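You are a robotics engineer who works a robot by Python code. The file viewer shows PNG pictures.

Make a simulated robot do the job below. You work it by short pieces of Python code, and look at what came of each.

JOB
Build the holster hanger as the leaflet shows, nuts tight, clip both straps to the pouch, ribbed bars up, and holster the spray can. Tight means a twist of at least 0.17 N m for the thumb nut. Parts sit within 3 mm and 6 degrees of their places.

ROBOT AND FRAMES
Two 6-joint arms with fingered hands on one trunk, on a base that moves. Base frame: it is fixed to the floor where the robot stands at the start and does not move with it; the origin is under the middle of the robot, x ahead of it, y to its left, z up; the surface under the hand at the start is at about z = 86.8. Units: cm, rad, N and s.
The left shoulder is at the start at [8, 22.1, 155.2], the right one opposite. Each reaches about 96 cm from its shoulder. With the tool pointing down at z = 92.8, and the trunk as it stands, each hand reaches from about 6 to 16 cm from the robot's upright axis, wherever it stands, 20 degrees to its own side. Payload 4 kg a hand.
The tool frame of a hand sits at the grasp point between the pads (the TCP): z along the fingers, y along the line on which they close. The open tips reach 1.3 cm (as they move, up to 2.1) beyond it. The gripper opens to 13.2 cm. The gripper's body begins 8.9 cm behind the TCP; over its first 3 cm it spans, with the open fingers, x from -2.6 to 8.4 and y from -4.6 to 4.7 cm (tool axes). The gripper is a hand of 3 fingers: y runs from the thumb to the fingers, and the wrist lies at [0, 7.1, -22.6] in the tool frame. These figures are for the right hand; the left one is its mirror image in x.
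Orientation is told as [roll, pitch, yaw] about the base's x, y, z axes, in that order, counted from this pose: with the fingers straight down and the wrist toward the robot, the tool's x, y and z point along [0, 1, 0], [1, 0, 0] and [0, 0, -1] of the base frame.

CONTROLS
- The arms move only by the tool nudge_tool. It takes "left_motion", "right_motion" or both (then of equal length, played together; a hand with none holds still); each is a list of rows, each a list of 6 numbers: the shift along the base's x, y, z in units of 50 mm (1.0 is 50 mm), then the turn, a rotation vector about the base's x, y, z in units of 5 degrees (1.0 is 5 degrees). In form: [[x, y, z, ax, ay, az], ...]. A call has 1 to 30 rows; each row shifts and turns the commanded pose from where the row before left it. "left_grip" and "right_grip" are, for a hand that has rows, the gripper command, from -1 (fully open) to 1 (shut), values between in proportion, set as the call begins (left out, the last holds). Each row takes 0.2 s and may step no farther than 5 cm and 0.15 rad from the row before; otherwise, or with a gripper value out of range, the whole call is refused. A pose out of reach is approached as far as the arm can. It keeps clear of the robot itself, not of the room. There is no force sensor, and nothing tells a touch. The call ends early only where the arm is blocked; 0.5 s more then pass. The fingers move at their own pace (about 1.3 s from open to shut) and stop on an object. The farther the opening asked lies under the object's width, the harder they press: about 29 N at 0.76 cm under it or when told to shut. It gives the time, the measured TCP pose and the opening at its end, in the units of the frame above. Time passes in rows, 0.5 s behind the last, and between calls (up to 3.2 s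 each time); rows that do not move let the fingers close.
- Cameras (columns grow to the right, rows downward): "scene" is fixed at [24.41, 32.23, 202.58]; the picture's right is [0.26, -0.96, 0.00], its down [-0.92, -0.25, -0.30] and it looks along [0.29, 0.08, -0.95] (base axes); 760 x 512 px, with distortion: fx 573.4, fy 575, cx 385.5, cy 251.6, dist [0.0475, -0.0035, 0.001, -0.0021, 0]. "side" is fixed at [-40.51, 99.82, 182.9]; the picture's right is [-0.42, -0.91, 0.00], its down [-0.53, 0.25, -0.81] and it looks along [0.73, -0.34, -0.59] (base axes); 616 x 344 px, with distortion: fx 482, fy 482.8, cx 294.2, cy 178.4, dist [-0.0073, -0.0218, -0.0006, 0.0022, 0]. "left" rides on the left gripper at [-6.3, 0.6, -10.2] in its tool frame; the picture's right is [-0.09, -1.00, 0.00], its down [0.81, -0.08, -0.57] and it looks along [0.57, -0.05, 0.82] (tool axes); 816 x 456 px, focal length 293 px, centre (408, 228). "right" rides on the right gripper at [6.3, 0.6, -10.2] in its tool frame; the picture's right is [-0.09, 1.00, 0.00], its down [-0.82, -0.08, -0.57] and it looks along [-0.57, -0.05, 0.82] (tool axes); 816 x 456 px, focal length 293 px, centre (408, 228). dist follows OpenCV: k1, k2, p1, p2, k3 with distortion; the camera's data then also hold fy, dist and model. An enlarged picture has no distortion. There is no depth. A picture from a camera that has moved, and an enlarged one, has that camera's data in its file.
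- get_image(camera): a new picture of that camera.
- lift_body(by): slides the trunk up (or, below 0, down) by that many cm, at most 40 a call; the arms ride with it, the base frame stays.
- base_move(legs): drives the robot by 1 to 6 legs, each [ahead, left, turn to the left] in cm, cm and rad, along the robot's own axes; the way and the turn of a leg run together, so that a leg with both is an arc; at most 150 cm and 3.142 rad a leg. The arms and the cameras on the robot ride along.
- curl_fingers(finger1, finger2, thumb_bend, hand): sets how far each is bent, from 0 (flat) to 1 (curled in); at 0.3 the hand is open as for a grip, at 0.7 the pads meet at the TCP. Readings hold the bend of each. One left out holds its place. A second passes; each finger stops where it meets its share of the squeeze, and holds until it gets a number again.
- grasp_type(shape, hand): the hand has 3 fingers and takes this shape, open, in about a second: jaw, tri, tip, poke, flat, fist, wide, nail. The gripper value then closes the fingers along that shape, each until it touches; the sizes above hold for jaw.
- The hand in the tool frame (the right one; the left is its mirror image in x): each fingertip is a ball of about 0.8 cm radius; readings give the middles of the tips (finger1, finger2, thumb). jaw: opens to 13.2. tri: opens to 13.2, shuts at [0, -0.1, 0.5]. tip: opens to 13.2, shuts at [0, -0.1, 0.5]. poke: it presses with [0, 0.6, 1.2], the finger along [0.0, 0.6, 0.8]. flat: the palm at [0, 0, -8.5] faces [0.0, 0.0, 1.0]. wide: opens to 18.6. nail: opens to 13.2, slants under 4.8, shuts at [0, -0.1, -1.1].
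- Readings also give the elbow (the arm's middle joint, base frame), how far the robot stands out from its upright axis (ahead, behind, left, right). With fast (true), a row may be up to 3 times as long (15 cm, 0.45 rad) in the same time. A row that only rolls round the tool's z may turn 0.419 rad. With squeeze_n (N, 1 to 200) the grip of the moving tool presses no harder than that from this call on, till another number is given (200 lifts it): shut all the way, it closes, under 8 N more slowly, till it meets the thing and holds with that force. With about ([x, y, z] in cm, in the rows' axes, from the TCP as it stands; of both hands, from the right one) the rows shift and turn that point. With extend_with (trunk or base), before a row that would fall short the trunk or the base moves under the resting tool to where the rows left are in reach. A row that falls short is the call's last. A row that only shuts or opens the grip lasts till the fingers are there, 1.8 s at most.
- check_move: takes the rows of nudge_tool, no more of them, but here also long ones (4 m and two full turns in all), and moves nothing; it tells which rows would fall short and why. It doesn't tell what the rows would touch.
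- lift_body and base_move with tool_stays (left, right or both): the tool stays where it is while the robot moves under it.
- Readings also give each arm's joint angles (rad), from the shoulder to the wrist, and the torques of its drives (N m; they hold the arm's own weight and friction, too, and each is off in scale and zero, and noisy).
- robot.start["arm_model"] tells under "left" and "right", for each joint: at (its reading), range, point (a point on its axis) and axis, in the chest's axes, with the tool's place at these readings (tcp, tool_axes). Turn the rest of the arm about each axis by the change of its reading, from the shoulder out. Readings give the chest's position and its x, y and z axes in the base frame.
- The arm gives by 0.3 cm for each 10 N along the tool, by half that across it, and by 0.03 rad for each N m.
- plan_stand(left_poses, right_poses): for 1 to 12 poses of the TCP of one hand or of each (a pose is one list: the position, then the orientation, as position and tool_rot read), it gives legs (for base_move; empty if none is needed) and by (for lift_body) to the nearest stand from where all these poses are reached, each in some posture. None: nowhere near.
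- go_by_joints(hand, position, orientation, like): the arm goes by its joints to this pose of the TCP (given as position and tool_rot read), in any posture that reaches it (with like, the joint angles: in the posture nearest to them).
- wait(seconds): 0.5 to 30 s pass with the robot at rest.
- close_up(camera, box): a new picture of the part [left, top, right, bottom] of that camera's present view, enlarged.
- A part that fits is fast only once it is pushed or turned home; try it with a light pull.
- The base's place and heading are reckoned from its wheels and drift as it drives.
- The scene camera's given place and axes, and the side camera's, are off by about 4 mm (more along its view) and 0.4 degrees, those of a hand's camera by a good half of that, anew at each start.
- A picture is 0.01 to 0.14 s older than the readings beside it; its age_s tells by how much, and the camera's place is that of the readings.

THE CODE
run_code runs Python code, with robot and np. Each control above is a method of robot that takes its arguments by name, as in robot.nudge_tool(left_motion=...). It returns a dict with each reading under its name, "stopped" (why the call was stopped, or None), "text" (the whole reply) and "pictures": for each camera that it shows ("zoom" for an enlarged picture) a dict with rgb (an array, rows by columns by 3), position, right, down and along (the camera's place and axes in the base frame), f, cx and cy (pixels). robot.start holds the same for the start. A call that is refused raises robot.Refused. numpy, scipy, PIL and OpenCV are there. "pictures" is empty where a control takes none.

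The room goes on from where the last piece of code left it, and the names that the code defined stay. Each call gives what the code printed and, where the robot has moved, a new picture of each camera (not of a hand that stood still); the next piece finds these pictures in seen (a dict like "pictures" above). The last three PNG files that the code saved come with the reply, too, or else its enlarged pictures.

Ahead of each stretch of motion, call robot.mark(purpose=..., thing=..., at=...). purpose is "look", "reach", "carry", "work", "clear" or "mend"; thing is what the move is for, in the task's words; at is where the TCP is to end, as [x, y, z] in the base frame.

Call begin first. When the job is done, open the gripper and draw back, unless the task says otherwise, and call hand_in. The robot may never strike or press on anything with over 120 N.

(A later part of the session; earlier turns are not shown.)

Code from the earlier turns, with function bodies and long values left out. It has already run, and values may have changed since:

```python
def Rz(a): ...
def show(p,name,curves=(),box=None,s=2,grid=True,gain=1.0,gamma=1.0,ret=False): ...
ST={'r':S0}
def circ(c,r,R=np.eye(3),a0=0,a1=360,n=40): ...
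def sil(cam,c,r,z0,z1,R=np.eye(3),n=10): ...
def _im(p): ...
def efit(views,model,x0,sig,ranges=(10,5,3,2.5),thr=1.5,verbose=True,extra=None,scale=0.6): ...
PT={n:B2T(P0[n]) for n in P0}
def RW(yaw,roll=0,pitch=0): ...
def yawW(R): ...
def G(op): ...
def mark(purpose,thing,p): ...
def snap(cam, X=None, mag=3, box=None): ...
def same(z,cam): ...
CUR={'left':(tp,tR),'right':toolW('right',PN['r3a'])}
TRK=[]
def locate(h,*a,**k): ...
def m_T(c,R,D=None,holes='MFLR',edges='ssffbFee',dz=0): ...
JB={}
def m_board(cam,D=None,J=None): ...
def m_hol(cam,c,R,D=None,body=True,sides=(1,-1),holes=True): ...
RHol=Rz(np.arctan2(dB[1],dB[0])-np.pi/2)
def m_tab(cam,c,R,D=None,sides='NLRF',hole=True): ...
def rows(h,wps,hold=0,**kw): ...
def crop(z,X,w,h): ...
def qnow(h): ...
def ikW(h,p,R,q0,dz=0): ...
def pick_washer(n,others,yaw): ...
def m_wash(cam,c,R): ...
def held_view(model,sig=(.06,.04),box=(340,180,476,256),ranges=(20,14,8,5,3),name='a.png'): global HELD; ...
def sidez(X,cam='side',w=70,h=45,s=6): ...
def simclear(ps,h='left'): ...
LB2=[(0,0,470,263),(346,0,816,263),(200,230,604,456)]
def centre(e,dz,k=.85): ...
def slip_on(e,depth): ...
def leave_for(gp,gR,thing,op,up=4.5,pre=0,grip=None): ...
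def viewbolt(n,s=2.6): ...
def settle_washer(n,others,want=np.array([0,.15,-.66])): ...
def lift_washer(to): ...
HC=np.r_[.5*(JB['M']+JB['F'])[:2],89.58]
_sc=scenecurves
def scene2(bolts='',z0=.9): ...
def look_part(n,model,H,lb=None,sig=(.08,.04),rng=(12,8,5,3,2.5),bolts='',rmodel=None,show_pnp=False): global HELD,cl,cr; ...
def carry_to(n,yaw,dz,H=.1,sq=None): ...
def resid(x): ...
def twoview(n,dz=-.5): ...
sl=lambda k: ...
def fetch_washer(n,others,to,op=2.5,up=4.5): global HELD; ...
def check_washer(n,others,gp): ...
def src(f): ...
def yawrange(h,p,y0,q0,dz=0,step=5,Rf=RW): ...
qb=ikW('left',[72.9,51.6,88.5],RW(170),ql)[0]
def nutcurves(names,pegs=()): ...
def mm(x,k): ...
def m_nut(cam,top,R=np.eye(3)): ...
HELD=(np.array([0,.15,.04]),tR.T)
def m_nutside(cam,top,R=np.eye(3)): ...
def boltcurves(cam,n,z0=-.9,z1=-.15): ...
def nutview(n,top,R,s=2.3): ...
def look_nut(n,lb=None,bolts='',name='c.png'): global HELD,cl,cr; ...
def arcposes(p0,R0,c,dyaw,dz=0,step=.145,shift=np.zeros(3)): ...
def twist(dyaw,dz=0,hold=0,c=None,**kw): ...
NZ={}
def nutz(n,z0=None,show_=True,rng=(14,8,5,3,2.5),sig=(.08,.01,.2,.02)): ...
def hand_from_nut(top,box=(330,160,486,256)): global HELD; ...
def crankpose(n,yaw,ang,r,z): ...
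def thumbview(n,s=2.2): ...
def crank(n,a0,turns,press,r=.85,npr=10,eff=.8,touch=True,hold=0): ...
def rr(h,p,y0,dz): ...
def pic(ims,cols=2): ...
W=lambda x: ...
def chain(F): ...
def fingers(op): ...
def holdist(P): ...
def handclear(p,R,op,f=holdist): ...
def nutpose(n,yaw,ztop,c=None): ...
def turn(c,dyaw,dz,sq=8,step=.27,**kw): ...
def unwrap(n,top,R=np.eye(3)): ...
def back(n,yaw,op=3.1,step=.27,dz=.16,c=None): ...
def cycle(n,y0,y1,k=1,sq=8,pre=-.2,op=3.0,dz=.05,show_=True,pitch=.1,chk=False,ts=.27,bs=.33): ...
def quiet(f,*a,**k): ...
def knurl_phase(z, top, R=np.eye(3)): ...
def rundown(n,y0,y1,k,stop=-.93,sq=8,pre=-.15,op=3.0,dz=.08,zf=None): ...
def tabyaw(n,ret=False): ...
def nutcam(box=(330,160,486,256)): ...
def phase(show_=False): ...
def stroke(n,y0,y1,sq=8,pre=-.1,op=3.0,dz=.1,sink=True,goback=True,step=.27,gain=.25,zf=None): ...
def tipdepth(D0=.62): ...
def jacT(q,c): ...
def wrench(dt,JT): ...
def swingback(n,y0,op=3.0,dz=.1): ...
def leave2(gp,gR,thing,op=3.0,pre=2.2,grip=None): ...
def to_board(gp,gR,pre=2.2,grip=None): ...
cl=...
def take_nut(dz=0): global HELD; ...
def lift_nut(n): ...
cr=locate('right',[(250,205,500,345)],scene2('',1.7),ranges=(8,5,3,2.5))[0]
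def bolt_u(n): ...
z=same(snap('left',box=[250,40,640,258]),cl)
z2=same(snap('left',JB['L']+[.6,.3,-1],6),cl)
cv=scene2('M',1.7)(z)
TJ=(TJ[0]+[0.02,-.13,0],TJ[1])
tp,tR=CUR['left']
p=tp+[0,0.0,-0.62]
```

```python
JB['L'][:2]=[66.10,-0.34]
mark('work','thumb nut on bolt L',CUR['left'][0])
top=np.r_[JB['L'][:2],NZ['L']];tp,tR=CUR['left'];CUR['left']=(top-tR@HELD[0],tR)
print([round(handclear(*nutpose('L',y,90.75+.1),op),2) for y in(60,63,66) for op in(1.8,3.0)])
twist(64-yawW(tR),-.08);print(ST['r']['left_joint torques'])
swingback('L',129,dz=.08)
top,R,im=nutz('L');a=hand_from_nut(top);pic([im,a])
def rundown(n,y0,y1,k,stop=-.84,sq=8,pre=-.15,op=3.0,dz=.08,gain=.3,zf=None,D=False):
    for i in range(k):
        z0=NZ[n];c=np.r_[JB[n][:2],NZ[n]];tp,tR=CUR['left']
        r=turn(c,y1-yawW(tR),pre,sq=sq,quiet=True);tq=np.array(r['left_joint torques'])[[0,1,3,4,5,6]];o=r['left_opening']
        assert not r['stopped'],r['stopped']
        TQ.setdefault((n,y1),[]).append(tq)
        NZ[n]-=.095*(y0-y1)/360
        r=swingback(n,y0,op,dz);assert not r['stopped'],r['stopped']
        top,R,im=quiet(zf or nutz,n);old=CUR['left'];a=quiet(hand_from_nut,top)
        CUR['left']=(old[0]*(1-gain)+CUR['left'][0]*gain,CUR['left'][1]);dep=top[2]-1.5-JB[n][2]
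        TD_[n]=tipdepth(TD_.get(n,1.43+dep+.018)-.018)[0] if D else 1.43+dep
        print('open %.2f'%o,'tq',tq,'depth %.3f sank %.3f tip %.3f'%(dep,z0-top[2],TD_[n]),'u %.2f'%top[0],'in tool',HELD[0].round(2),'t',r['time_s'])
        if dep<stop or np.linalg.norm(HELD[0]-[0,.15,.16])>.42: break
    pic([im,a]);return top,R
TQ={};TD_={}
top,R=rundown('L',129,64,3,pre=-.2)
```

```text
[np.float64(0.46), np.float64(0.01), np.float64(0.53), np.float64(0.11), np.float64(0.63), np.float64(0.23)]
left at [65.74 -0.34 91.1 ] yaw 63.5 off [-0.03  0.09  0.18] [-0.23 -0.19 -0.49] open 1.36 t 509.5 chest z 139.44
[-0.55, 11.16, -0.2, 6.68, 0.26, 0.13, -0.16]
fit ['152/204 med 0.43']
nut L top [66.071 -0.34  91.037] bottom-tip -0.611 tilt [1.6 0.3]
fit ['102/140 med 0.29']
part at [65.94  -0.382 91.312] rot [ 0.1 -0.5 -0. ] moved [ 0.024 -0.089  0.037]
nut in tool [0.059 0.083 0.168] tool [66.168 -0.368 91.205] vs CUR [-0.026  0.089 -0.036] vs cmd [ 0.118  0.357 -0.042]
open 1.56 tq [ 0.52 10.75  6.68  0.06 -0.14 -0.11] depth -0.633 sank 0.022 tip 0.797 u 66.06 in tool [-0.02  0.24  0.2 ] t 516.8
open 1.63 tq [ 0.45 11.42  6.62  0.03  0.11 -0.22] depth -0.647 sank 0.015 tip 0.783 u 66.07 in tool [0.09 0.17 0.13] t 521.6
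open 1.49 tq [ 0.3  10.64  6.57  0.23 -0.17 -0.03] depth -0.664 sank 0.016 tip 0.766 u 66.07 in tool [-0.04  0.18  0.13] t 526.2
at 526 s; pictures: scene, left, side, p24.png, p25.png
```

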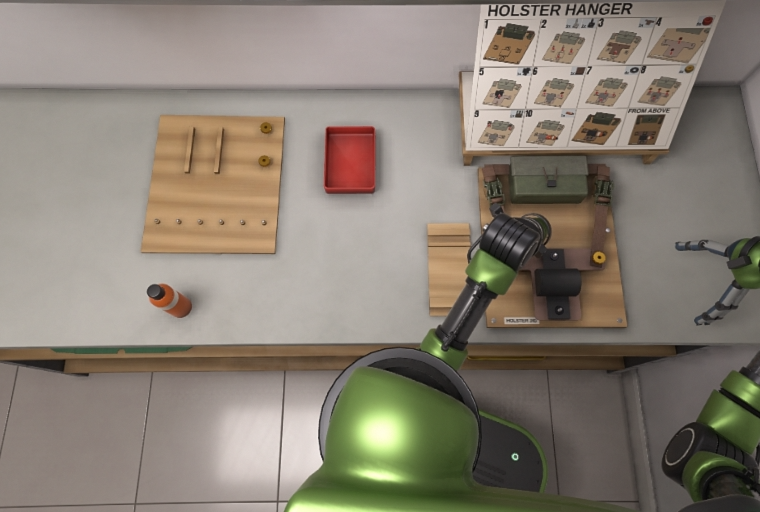

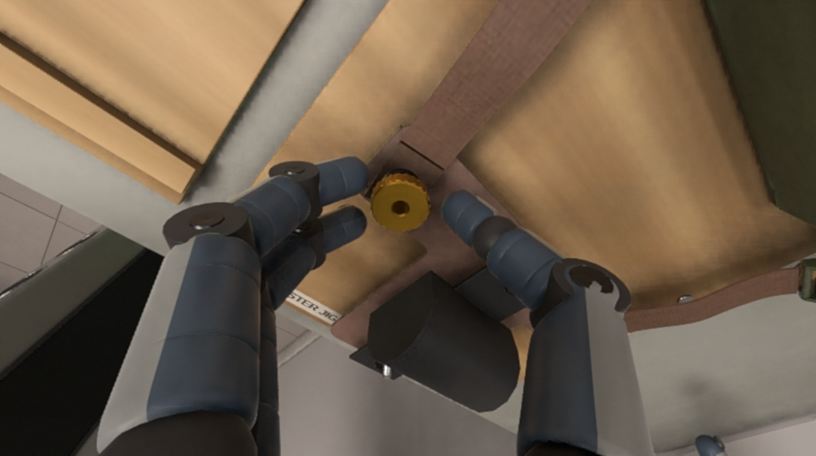

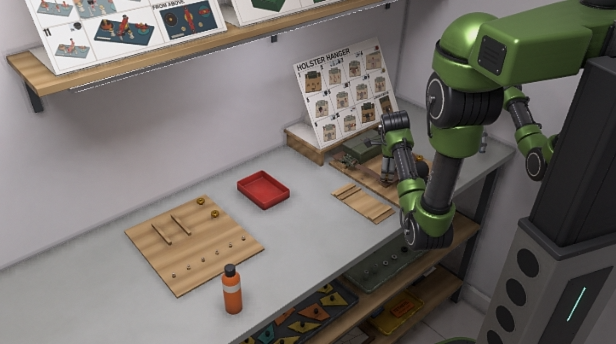

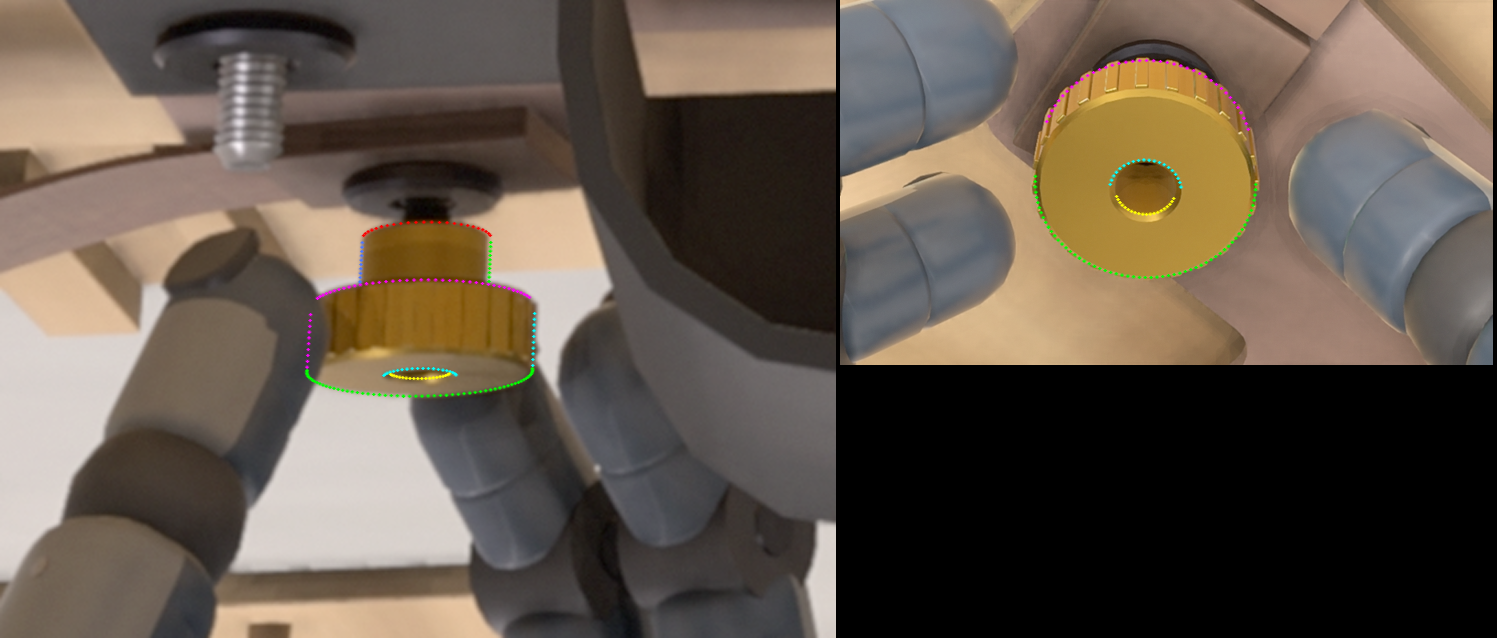

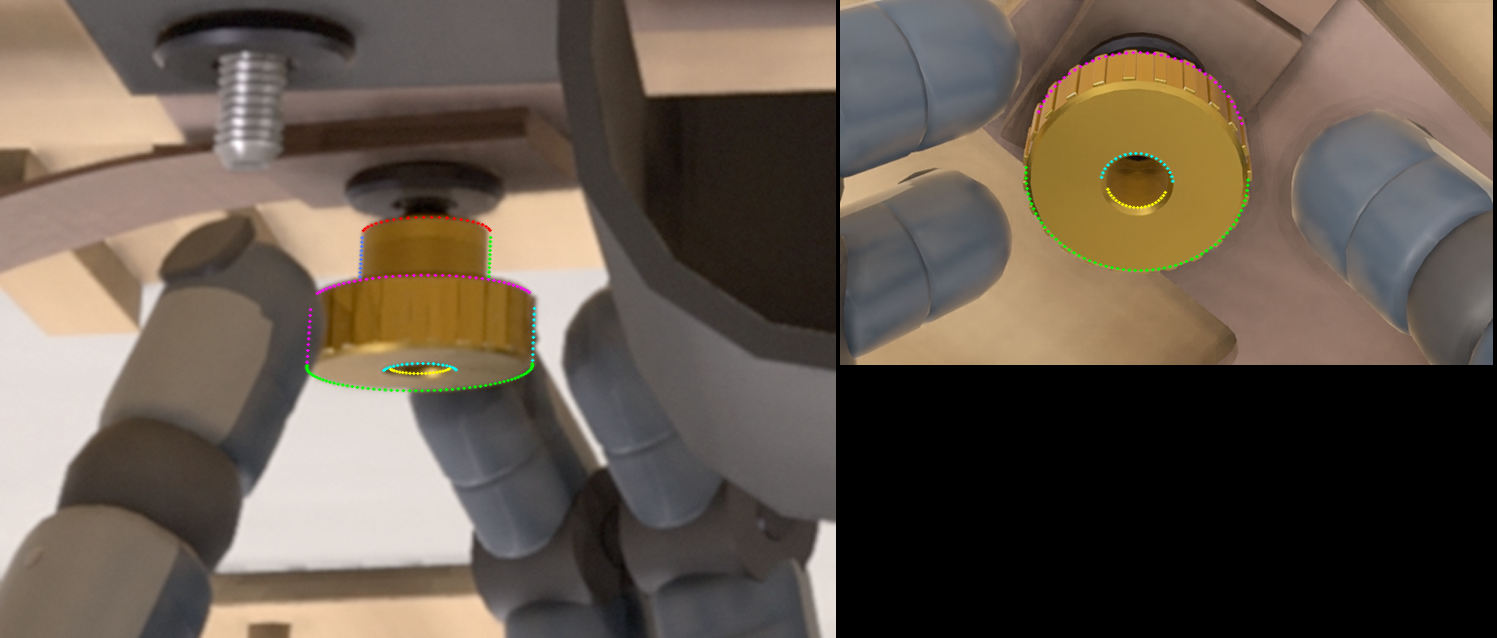

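```python
JB['L'][0]=66.08
top,R=rundown('L',129,64,13,stop=-.885,op=2.85,pre=-.15)
D,b=tipdepth(.58);print('tip depth',D);pic([b,tabyaw('L')])
```

```text
open 1.56 tq [-0.25 10.81  7.07  0.13  0.08 -0.08] depth -0.672 sank 0.009 tip 0.758 u 66.06 in tool [0.01 0.27 0.18] t 530.9
open 1.81 tq [-0.26 10.76  7.48  0.05  0.04 -0.18] depth -0.688 sank 0.016 tip 0.742 u 66.07 in tool [0.06 0.24 0.11] t 535.5
open 1.61 tq [ 0.33 11.16  6.97  0.41 -0.2  -0.03] depth -0.708 sank 0.020 tip 0.722 u 66.06 in tool [0.   0.16 0.18] t 540.1
open 1.76 tq [-0.2  10.53  6.5   0.37 -0.28  0.  ] depth -0.722 sank 0.015 tip 0.708 u 66.06 in tool [0.04 0.11 0.13] t 544.5
open 1.84 tq [-0.74 10.8   6.82  0.25 -0.13 -0.05] depth -0.740 sank 0.018 tip 0.690 u 66.07 in tool [0.06 0.15 0.21] t 548.9
open 1.67 tq [-0.39  9.76  6.32  0.02 -0.39  0.04] depth -0.749 sank 0.009 tip 0.681 u 66.04 in tool [0.01 0.1  0.11] t 553.5
open 1.88 tq [ 0.12 10.71  6.94  0.37 -0.16 -0.06] depth -0.762 sank 0.013 tip 0.668 u 66.06 in tool [0.08 0.13 0.13] t 557.9
open 1.77 tq [ 0.06 11.79  7.41  0.35 -0.11 -0.07] depth -0.776 sank 0.013 tip 0.654 u 66.06 in tool [-0.02  0.1   0.16] t 562.5
open 1.64 tq [-0.52 11.65  7.33  0.33 -0.05 -0.09] depth -0.794 sank 0.018 tip 0.636 u 66.05 in tool [0.04 0.18 0.08] t 567.2
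open 1.60 tq [-0.93 11.7   7.01  0.38  0.06 -0.11] depth -0.810 sank 0.016 tip 0.620 u 66.06 in tool [0.   0.27 0.14] t 572.0
open 1.73 tq [-0.18 10.48  6.68  0.4  -0.27  0.01] depth -0.816 sank 0.006 tip 0.614 u 66.04 in tool [-0.    0.23  0.18] t 576.6
open 1.61 tq [ 0.24 10.87  7.18 -0.04  0.27 -0.2 ] depth -0.844 sank 0.028 tip 0.586 u 66.06 in tool [0.08 0.21 0.21] t 581.2
open 1.62 tq [-0.24  9.79  6.42  0.33 -0.55  0.1 ] depth -0.862 sank 0.017 tip 0.568 u 66.04 in tool [0.02 0.16 0.2 ] t 585.9
tip depth 0.6248821885613215
tab L yaw 10.2 shift [-0.02 -0.04]
at 586 s; pictures: scene, side, p26.png, p27.png
```

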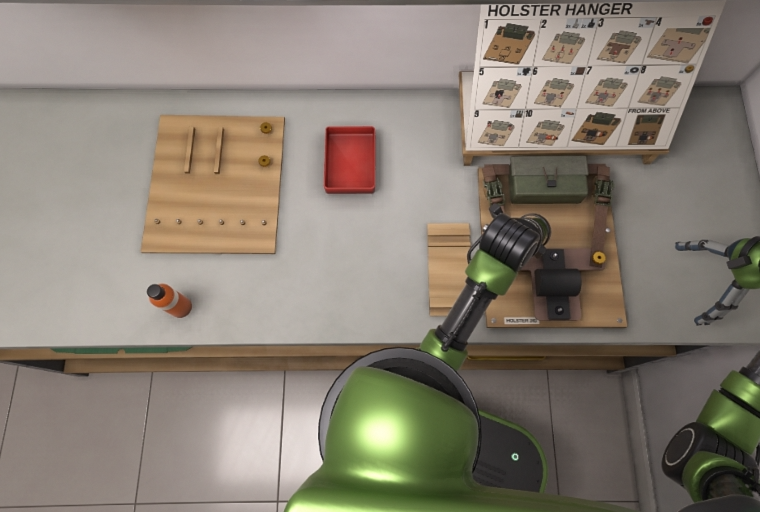

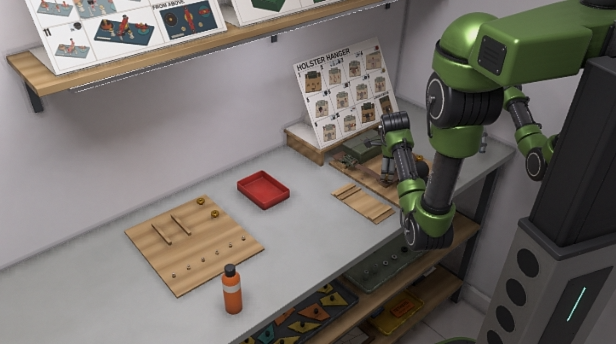

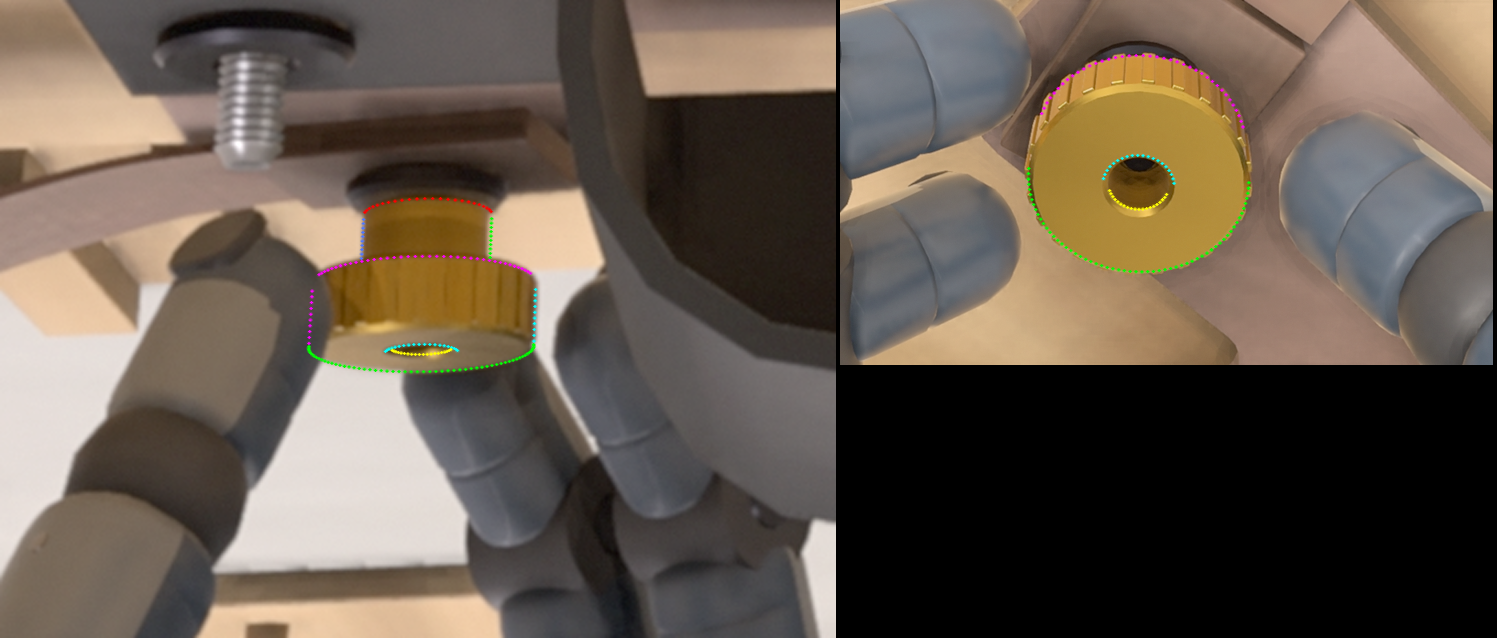

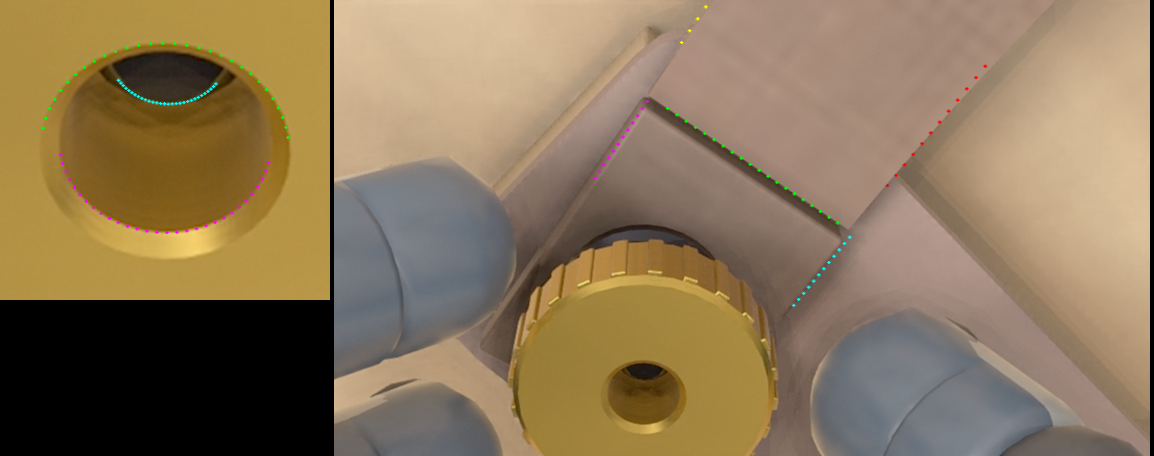

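```python
def tauz(n,y1,tq):
    base=np.mean(BASE[(n,y1)],0);c=np.r_[JB[n][:2],JB[n][2]+.2];q=ikW('left',*nutpose(n,y1,JB[n][2]+.7),qnow('left'))[0]
    return wrench(tq-base,jacT(q,c))[0]
BASE={('L',64):list(TQ[('L',64)])}
print([round(tauz('L',64,t)[5],2) for t in TQ[('L',64)]])
def seat(n,y0,y1,k,op=2.85,stopD=.535,sq=8,dz=.08,zf=None):
    for i in range(k):
        z0=NZ[n];c=np.r_[JB[n][:2],NZ[n]];tp,tR=CUR['left']
        r=turn(c,y1-yawW(tR),-.12,sq=sq,quiet=True);tq=np.array(r['left_joint torques'])[[0,1,3,4,5,6]];w=tauz(n,y1,tq)
        assert not r['stopped'],r['stopped']
        NZ[n]-=.08*(y0-y1)/360
        r=swingback(n,y0,op,dz);assert not r['stopped'],r['stopped']
        top,R,im=quiet(zf or nutz,n);old=CUR['left'];a=quiet(hand_from_nut,top)
        CUR['left']=(old[0]*.7+CUR['left'][0]*.3,CUR['left'][1]);dep=top[2]-1.5-JB[n][2];TD_[n],b=tipdepth(TD_[n]-.012)
        print('F',w[:3].round(1),'twist %.2f'%w[5],'depth %.3f sank %.3f tip %.3f'%(dep,z0-top[2],TD_[n]),'in tool',HELD[0].round(2),'t',r['time_s'])
        if TD_[n]<stopD or w[5]<-.085 or np.linalg.norm(HELD[0]-[0,.15,.16])>.42: break
    pic([im,b]+([tabyaw(n)] if n in 'LR' else []))
TD_['L']=D
seat('L',129,64,8)
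```

```text
[np.float64(-0.02), np.float64(-0.02), np.float64(0.02), np.float64(0.07), np.float64(-0.03), np.float64(-0.01), np.float64(-0.02), np.float64(0.0), np.float64(0.01), np.float64(-0.02), np.float64(-0.01), np.float64(-0.01), np.float64(0.01), np.float64(-0.01), np.float64(0.06), np.float64(-0.03)]
F [0.  0.3 0.5] twist -0.00 depth -0.880 sank 0.018 tip 0.613 in tool [0.01 0.07 0.14] t 590.3
F [ 0.  -0.7  1.8] twist 0.00 depth -0.894 sank 0.014 tip 0.599 in tool [-0.06  0.09  0.15] t 594.8
F [ 1.8 -0.2 -0.1] twist -0.01 depth -0.913 sank 0.020 tip 0.584 in tool [-0.    0.2   0.17] t 599.4
F [0.2 0.2 2.1] twist -0.00 depth -0.933 sank 0.020 tip 0.567 in tool [-0.04  0.22  0.12] t 604.1
F [0.2 1.7 2.1] twist -0.01 depth -0.939 sank 0.005 tip 0.551 in tool [-0.02  0.08  0.27] t 608.9
F [ 0.4  0.6 -0.1] twist -0.07 depth -0.958 sank 0.019 tip 0.537 in tool [-0.    0.17  0.2 ] t 613.5
F [1.2 0.7 1.9] twist -0.12 depth -0.961 sank 0.003 tip 0.532 in tool [0.11 0.28 0.24] t 618.2
tab L yaw 9.8 shift [-0.1   0.04]
at 618 s; pictures: scene, side, p28.png
```

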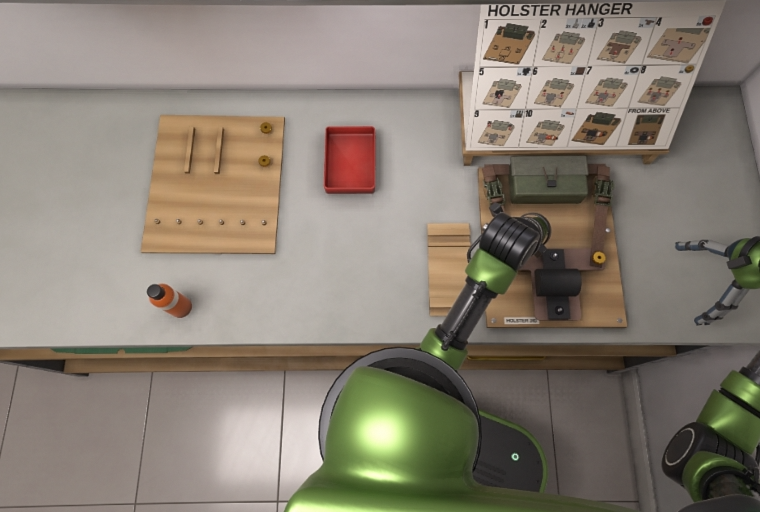

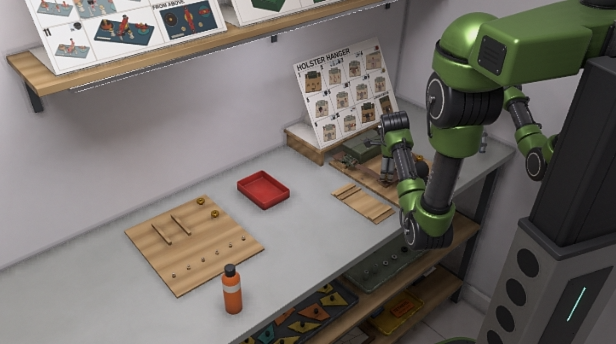

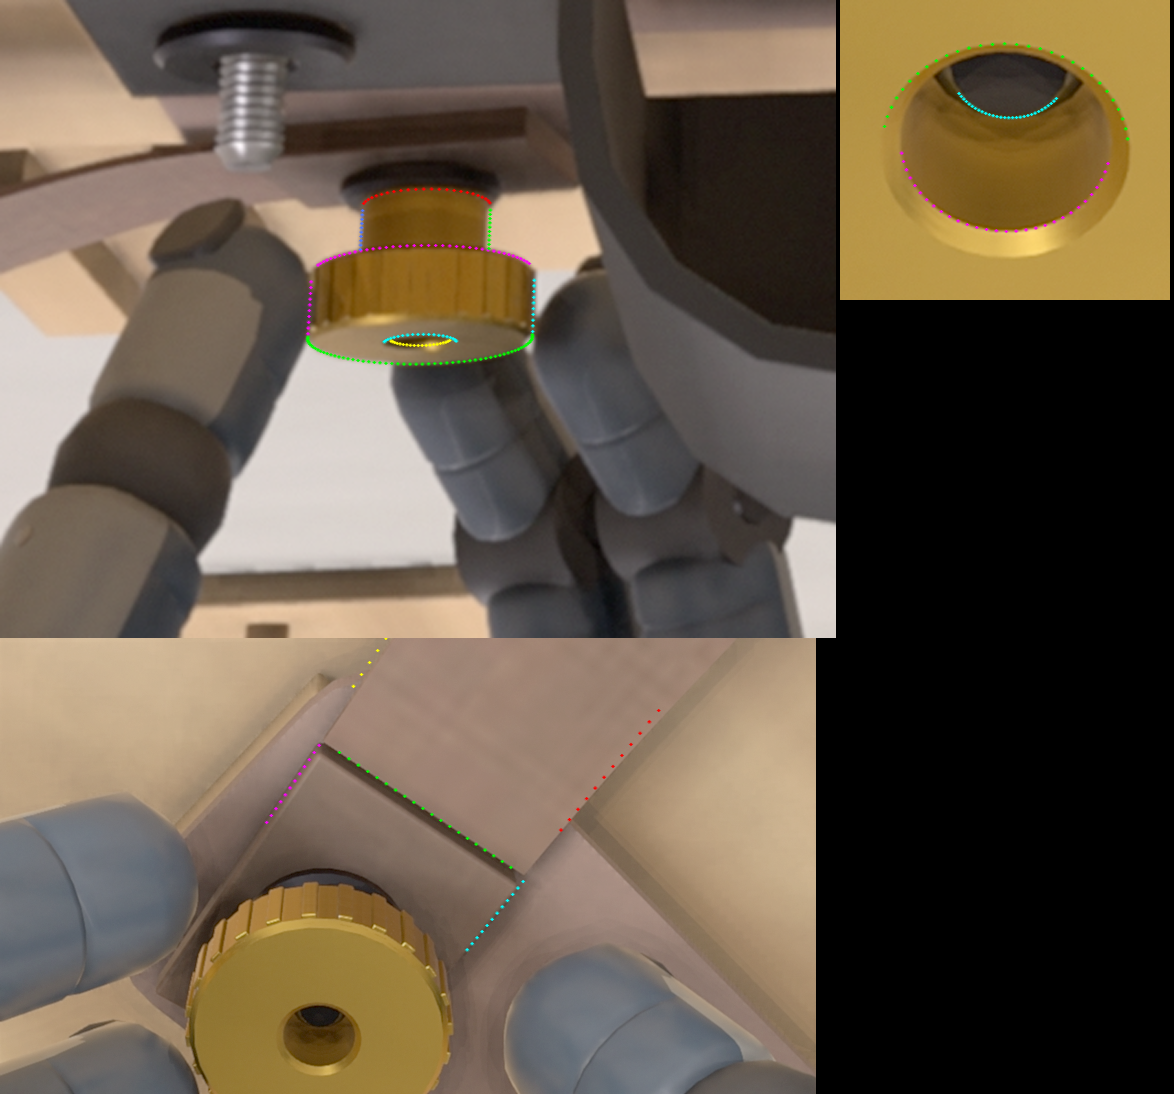

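```python
def tighten(n,y1,pre=-.12):
    p0=phase();c=np.r_[JB[n][:2],NZ[n]];tp,tR=CUR['left']
    r=turn(c,y1-yawW(tR),pre,sq=29,step=.145,quiet=True);tq=np.array(r['left_joint torques'])[[0,1,3,4,5,6]];w=tauz(n,y1,tq);p1=phase()
    TD_[n],b=tipdepth(TD_[n]-.003)
    print('tq',tq,'F',w[:3].round(1),'twist %.2f'%w[5],'hand %.1f'%(p1[2]-p0[2]),'phase %.1f > %.1f'%(p0[0],p1[0]),'tip %.3f'%TD_[n],'open',r['left_opening'],r['stopped'],r['time_s'])
    pic([b,np.vstack([p0[3],p1[3]])]);return tq
def release(n,y1,tq,op=2.8):
    tp,tR=CUR['left'];r=rows('left',[(tp,tR)],grip={'left':G(op)},sq=10,quiet=True);t2=np.array(r['left_joint torques'])[[0,1,3,4,5,6]]
    c=np.r_[JB[n][:2],JB[n][2]+.2];print('twist released',wrench(tq-t2,jacT(qnow('left'),c))[0].round(2))
tq=tighten('L',64)
```

```text
tq [-1.03  2.85  3.03 -0.22 -2.33  0.72] F [-7.9  4.6 -8.5] twist -0.11 hand -64.9 phase 4.0 > 11.4 tip 0.517 open 1.67 None 621.2
at 621 s; pictures: scene, left, side, p29.png
```

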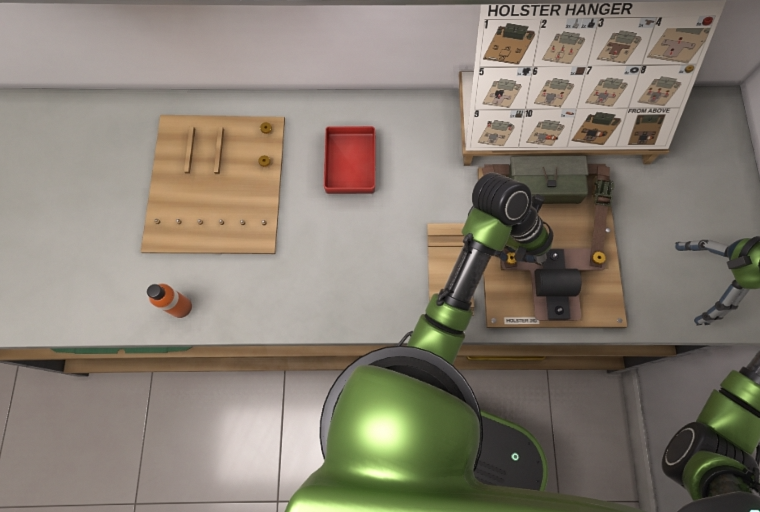

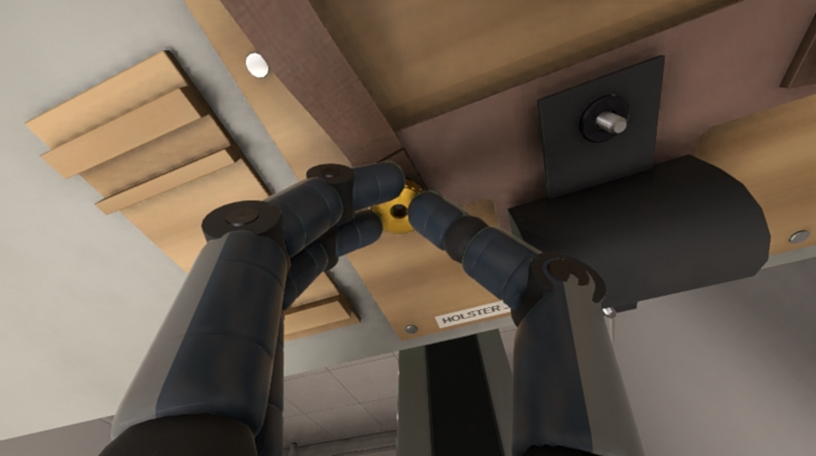

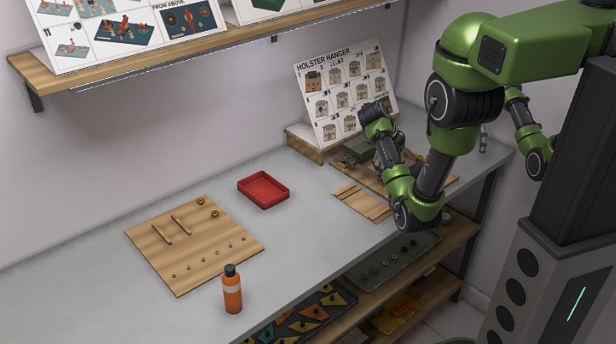

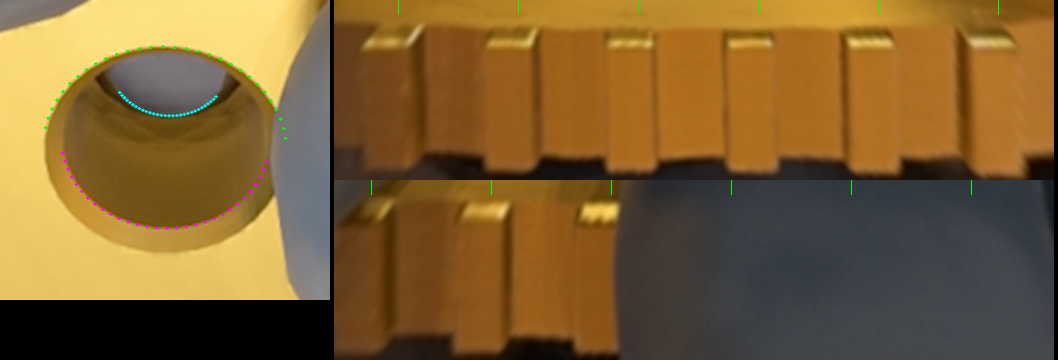

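```python
print(ST['r']['left_fingertips']);top,R,im0=nutz('L');NZ['L']=90.68
release('L',64,tq)
swingback('L',104,op=2.85,dz=-.1)
top,R,im=nutz('L');a=hand_from_nut(top);print(phase()[:3],tipdepth(.52)[0]);pic([im0,im,a,tabyaw('L')])
```

```text
[[-1.22, 0.94, 0.34], [1.19, 1.58, 0.39], [-0.08, -1.0, 0.11]]
fit ['117/204 med 0.55']
nut L top [66.039 -0.34  90.709] bottom-tip -0.939 tilt [-0.7  0.7]
twist released [ -7.83   5.56 -10.51   0.01   0.    -0.21]
fit ['121/204 med 0.78']
nut L top [66.025 -0.341 90.673] bottom-tip -0.975 tilt [ 1.1 -0.5]
fit ['109/140 med 0.27']
part at [66.046 -0.353 90.812] rot [ 0.3 -1.4 -0. ] moved [0.059 0.03  0.033]
nut in tool [-0.012  0.177 -0.047] tool [66.057 -0.516 90.627] vs CUR [-0.06  -0.031 -0.033] vs cmd [ 0.095  0.274 -0.035]
(np.float64(11.807185167729076), np.float64(0.5690892440885468), np.float64(103.96297648218423)) 0.5197991225761723
tab L yaw 9.7 shift [-0.03 -0.02]
at 624 s; pictures: scene, left, side, p30.png
```

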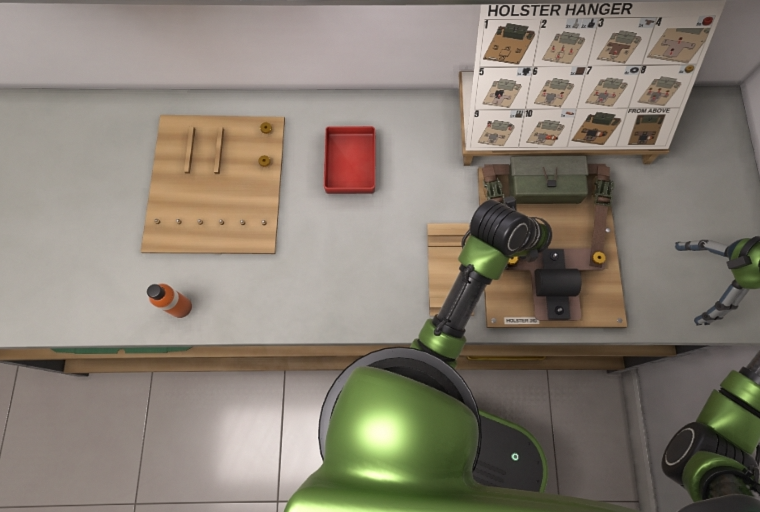

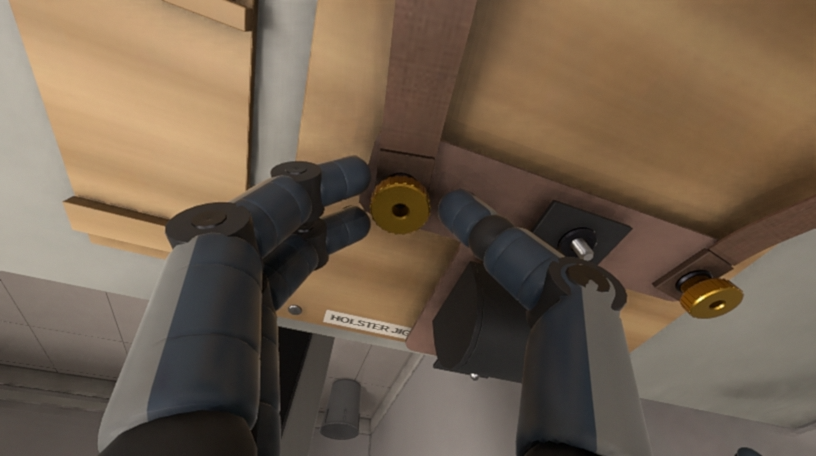

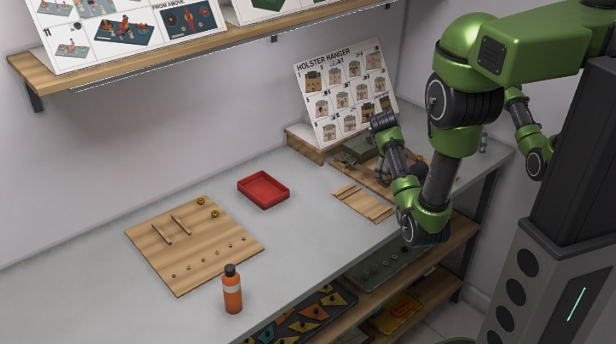

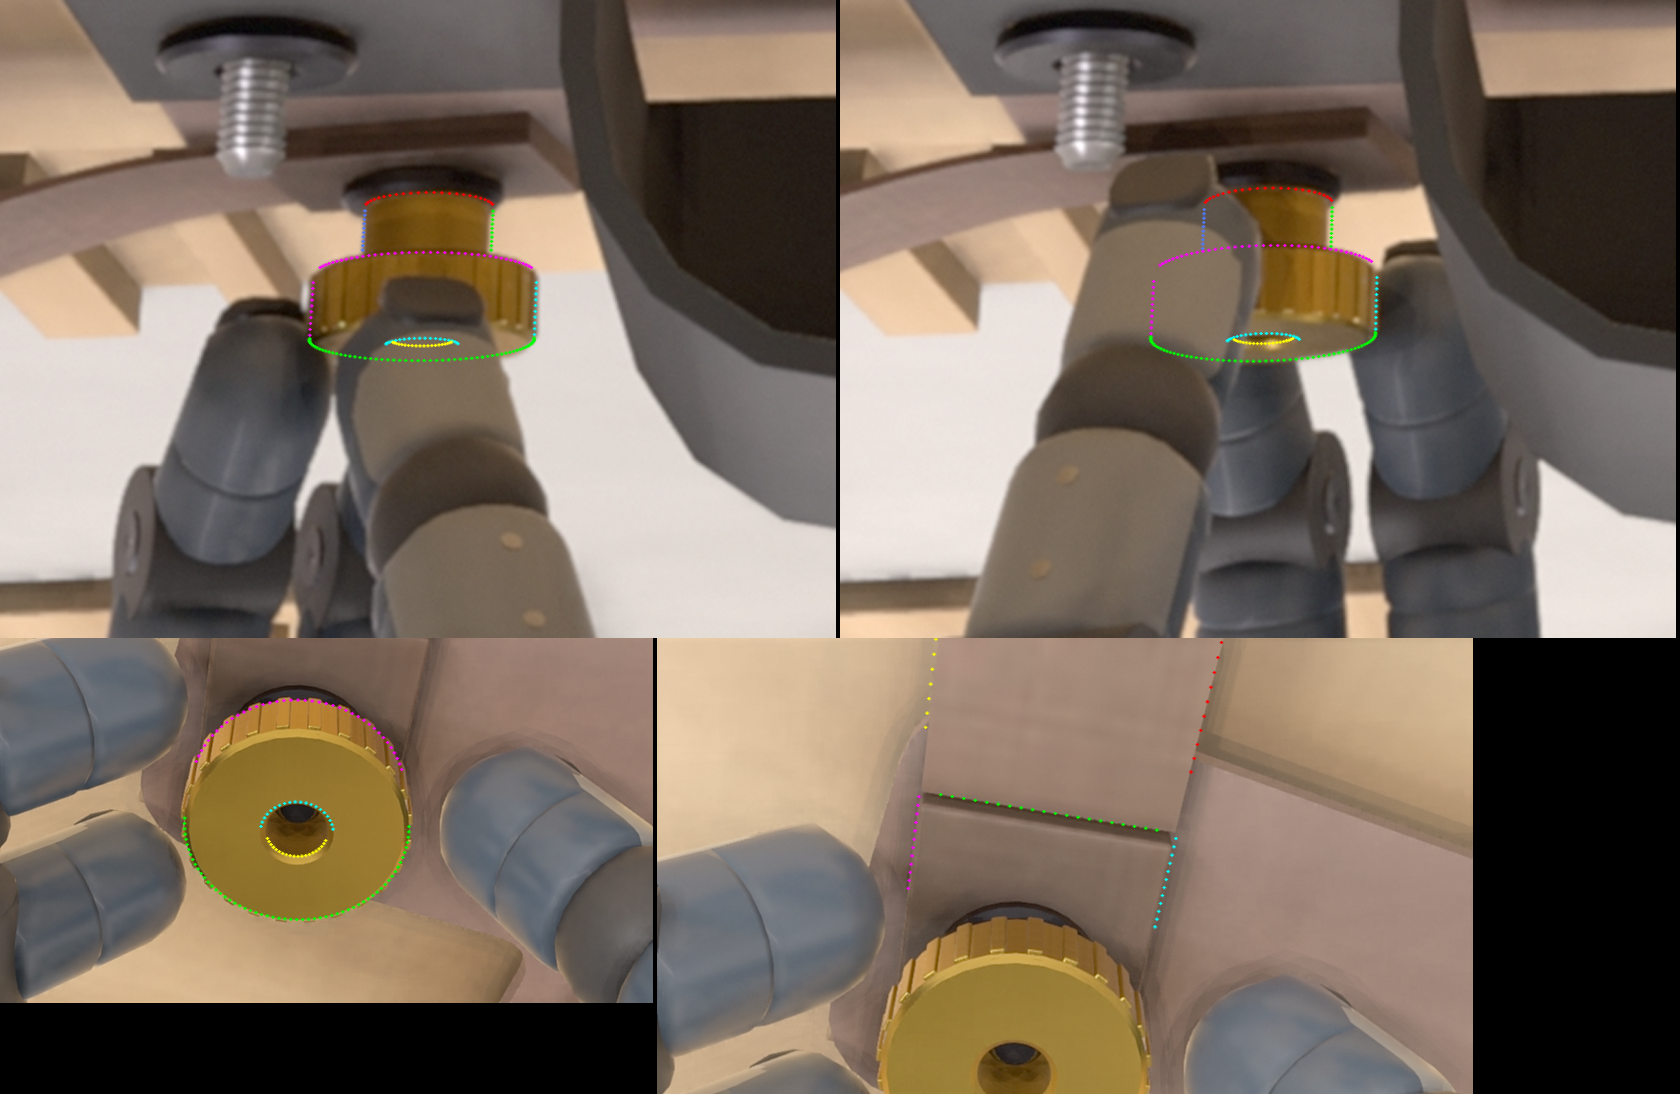

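```python
tq=tighten('L',64,pre=-.1);print(ST['r']['left_fingertips']);top,R,im=nutz('L');pic([im])
```

```text
tq [ 2.21 10.86  6.96 -0.76 -0.73 -0.22] F [2.  5.2 0.6] twist -0.26 hand -39.6 phase 11.8 > 1.1 tip 0.533 open 1.46 None 626.5
[[-1.16, 1.52, 0.53], [1.14, 1.37, 0.35], [0.06, -1.67, 0.39]]
fit ['77/204 med 0.60']
nut L top [66.127 -0.34  90.683] bottom-tip -0.965 tilt [ 1.2 -0.7]
at 627 s; pictures: scene, left, side, p31.png, p32.png
```

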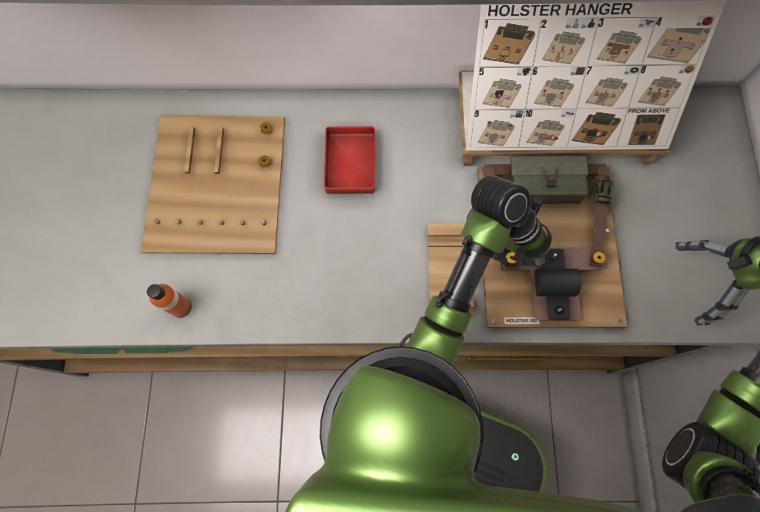

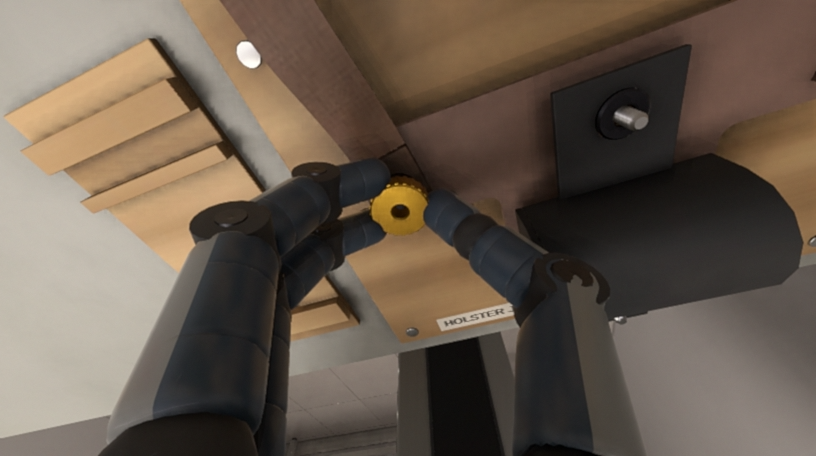

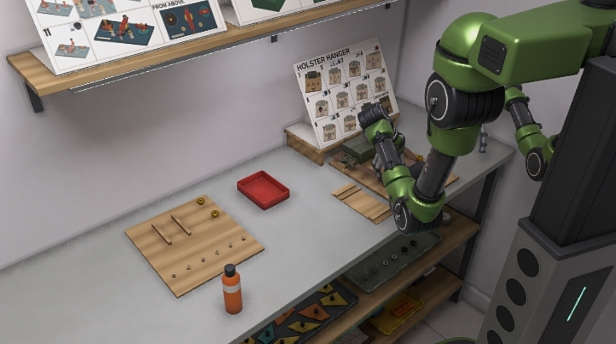

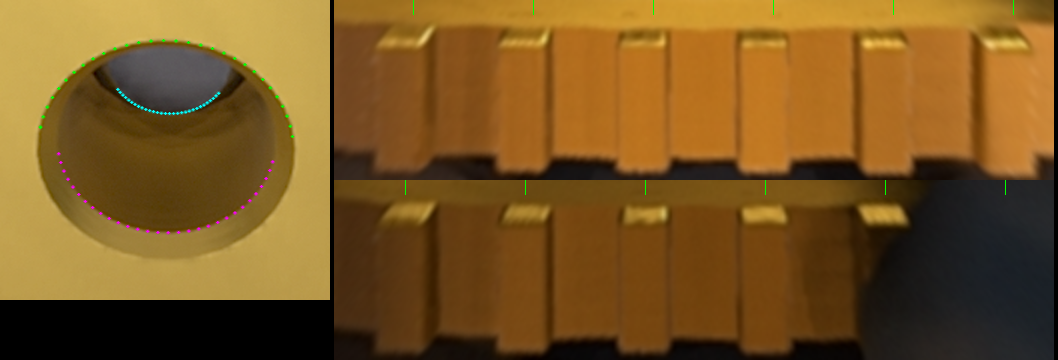

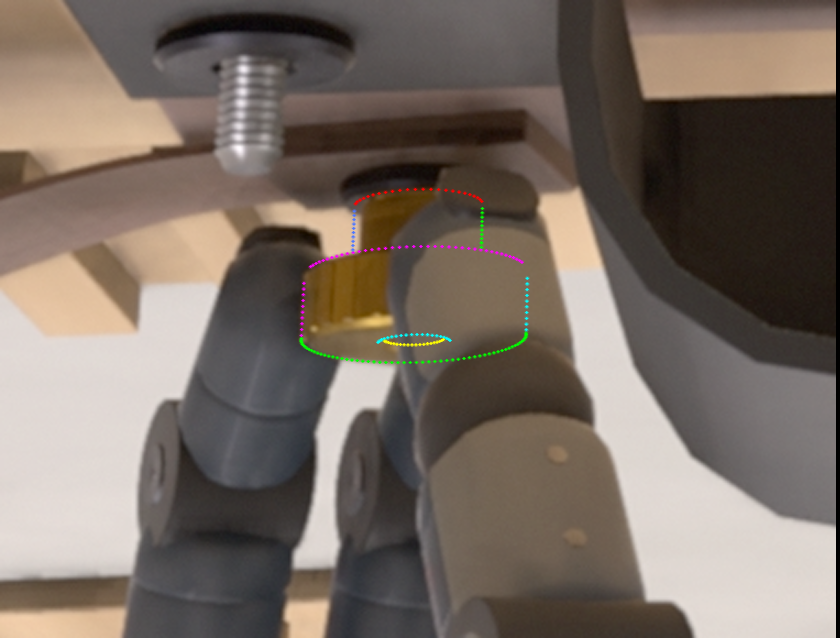

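```python
release('L',64,tq,op=2.75)
cl=locate('left',LB2,scene2('',1.7),mask=True,ranges=(10,7,5,3,2.5))[0]
z=same(snap('left',JB['M']-[0,0,.5],6),cl);d=same(snap('right',JB['M']-[0,0,.4],6),cr)
m=lambda x,k:([z,d][k],[circ(JB['M']+x,.197,n=20)]+sil([z,d][k],JB['M']+x,.29,-.8,-.15))
x,s=efit([z,d],m,np.zeros(3),[.1,.1,.05],ranges=(14,8,5,3,2.5));print('M at',JB['M']+x,x)
pic([show(z,None,m(x,0)[1]+m_hol(z,HC,RHol,holes=False),s=1.2,gamma=.6,grid=False),show(d,None,m(x,1)[1],s=3,box=crop(d,JB['M']-[0,0,.4],70,60),gamma=.6,grid=False)])
for n in('n3','n4'):
    o=yawrange('left',np.r_[PT[n][:2],88.5],170,qb);print(n,{k:round(float(v[0]),2) for k,v in sorted(o.items())})
    print(ikW('left',np.r_[PT[n][:2],94],RW(172),qb)[1:],ikW('left',np.r_[PT[n][:2],91],RW(172),qb)[1:])
```

```text
twist released [ 1.77  6.68 -1.06 -0.01  0.   -0.35]
fit ['31/404 med 0.48', '61/404 med 0.61', '46/404 med 0.30']
left pnp d [ 0.04  0.1  -0.03] [0.05 0.25 0.12] sd [0.01 0.02 0.01] tool [66.044 -0.225 90.621] yaw 63.98 tilt [-0.36 -0.  ] vs CUR [0.09 0.24 0.09]
   actual-cmd [0.19 0.51 0.06] [-0.1   0.43 -0.22]
fit ['24/40 med 0.98', '32/40 med 0.35']
M at [66.656 -9.171 90.842] [-0.024 -0.067  0.03 ]
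n3 {100: 0.34, 105: 0.35, 110: 0.37, 115: 0.4, 120: 0.43, 125: 0.47, 130: 0.51, 135: 0.55, 140: 0.59, 145: 0.63, 150: 0.67, 155: 0.71, 160: 0.75, 165: 0.71, 170: 0.62, 175: 0.52, 180: 0.42, 185: 0.32, 190: 0.21, 195: 0.1}
(np.float64(6.140809229517764e-05), np.float64(0.5159773020296723)) (np.float64(6.270344555780208e-05), np.float64(0.5501925486419683))
n4 {160: 0.36, 165: 0.45, 170: 0.52, 175: 0.57, 180: 0.46, 185: 0.33, 190: 0.2, 195: 0.07}
(np.float64(3.195228810199025e-05), np.float64(0.5486263433389009)) (np.float64(7.456498968936874e-07), np.float64(0.5961704853536975))
at 628 s; pictures: scene, left, side, b.png, p33.png
```

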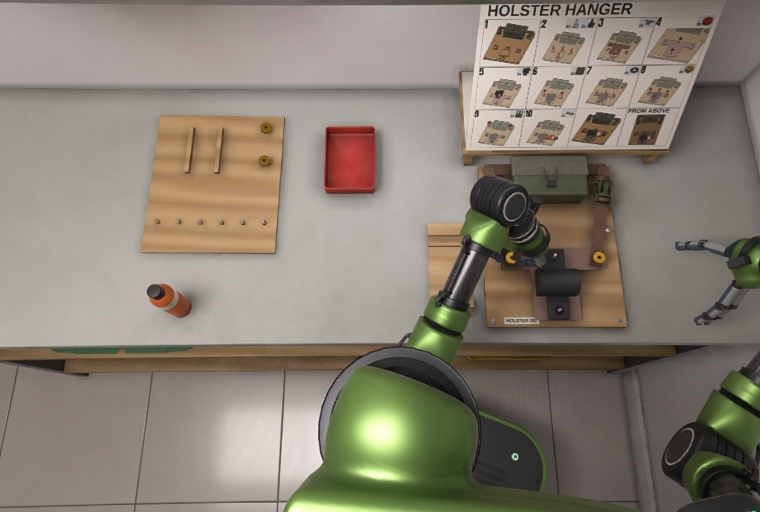

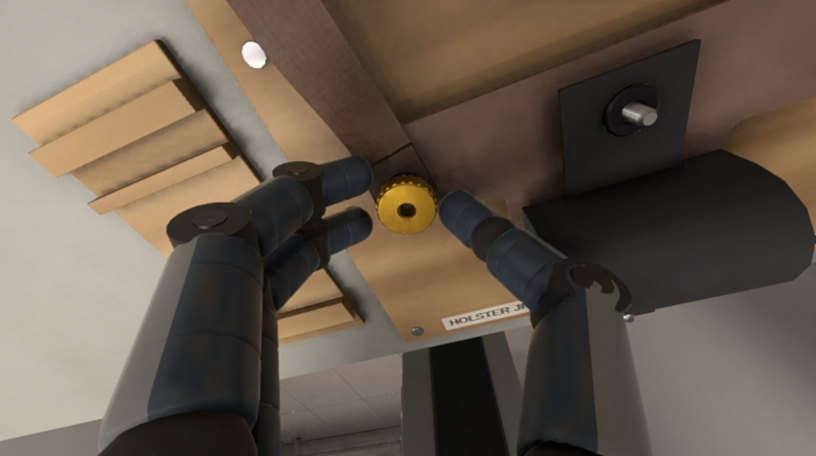

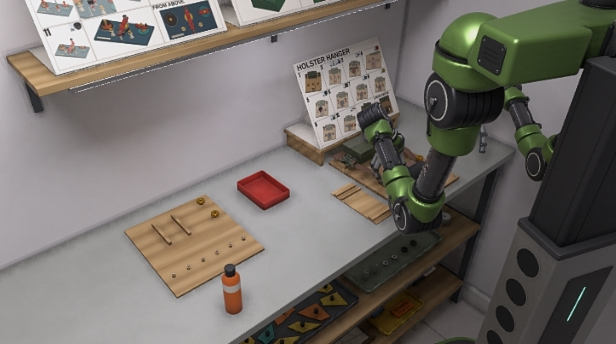

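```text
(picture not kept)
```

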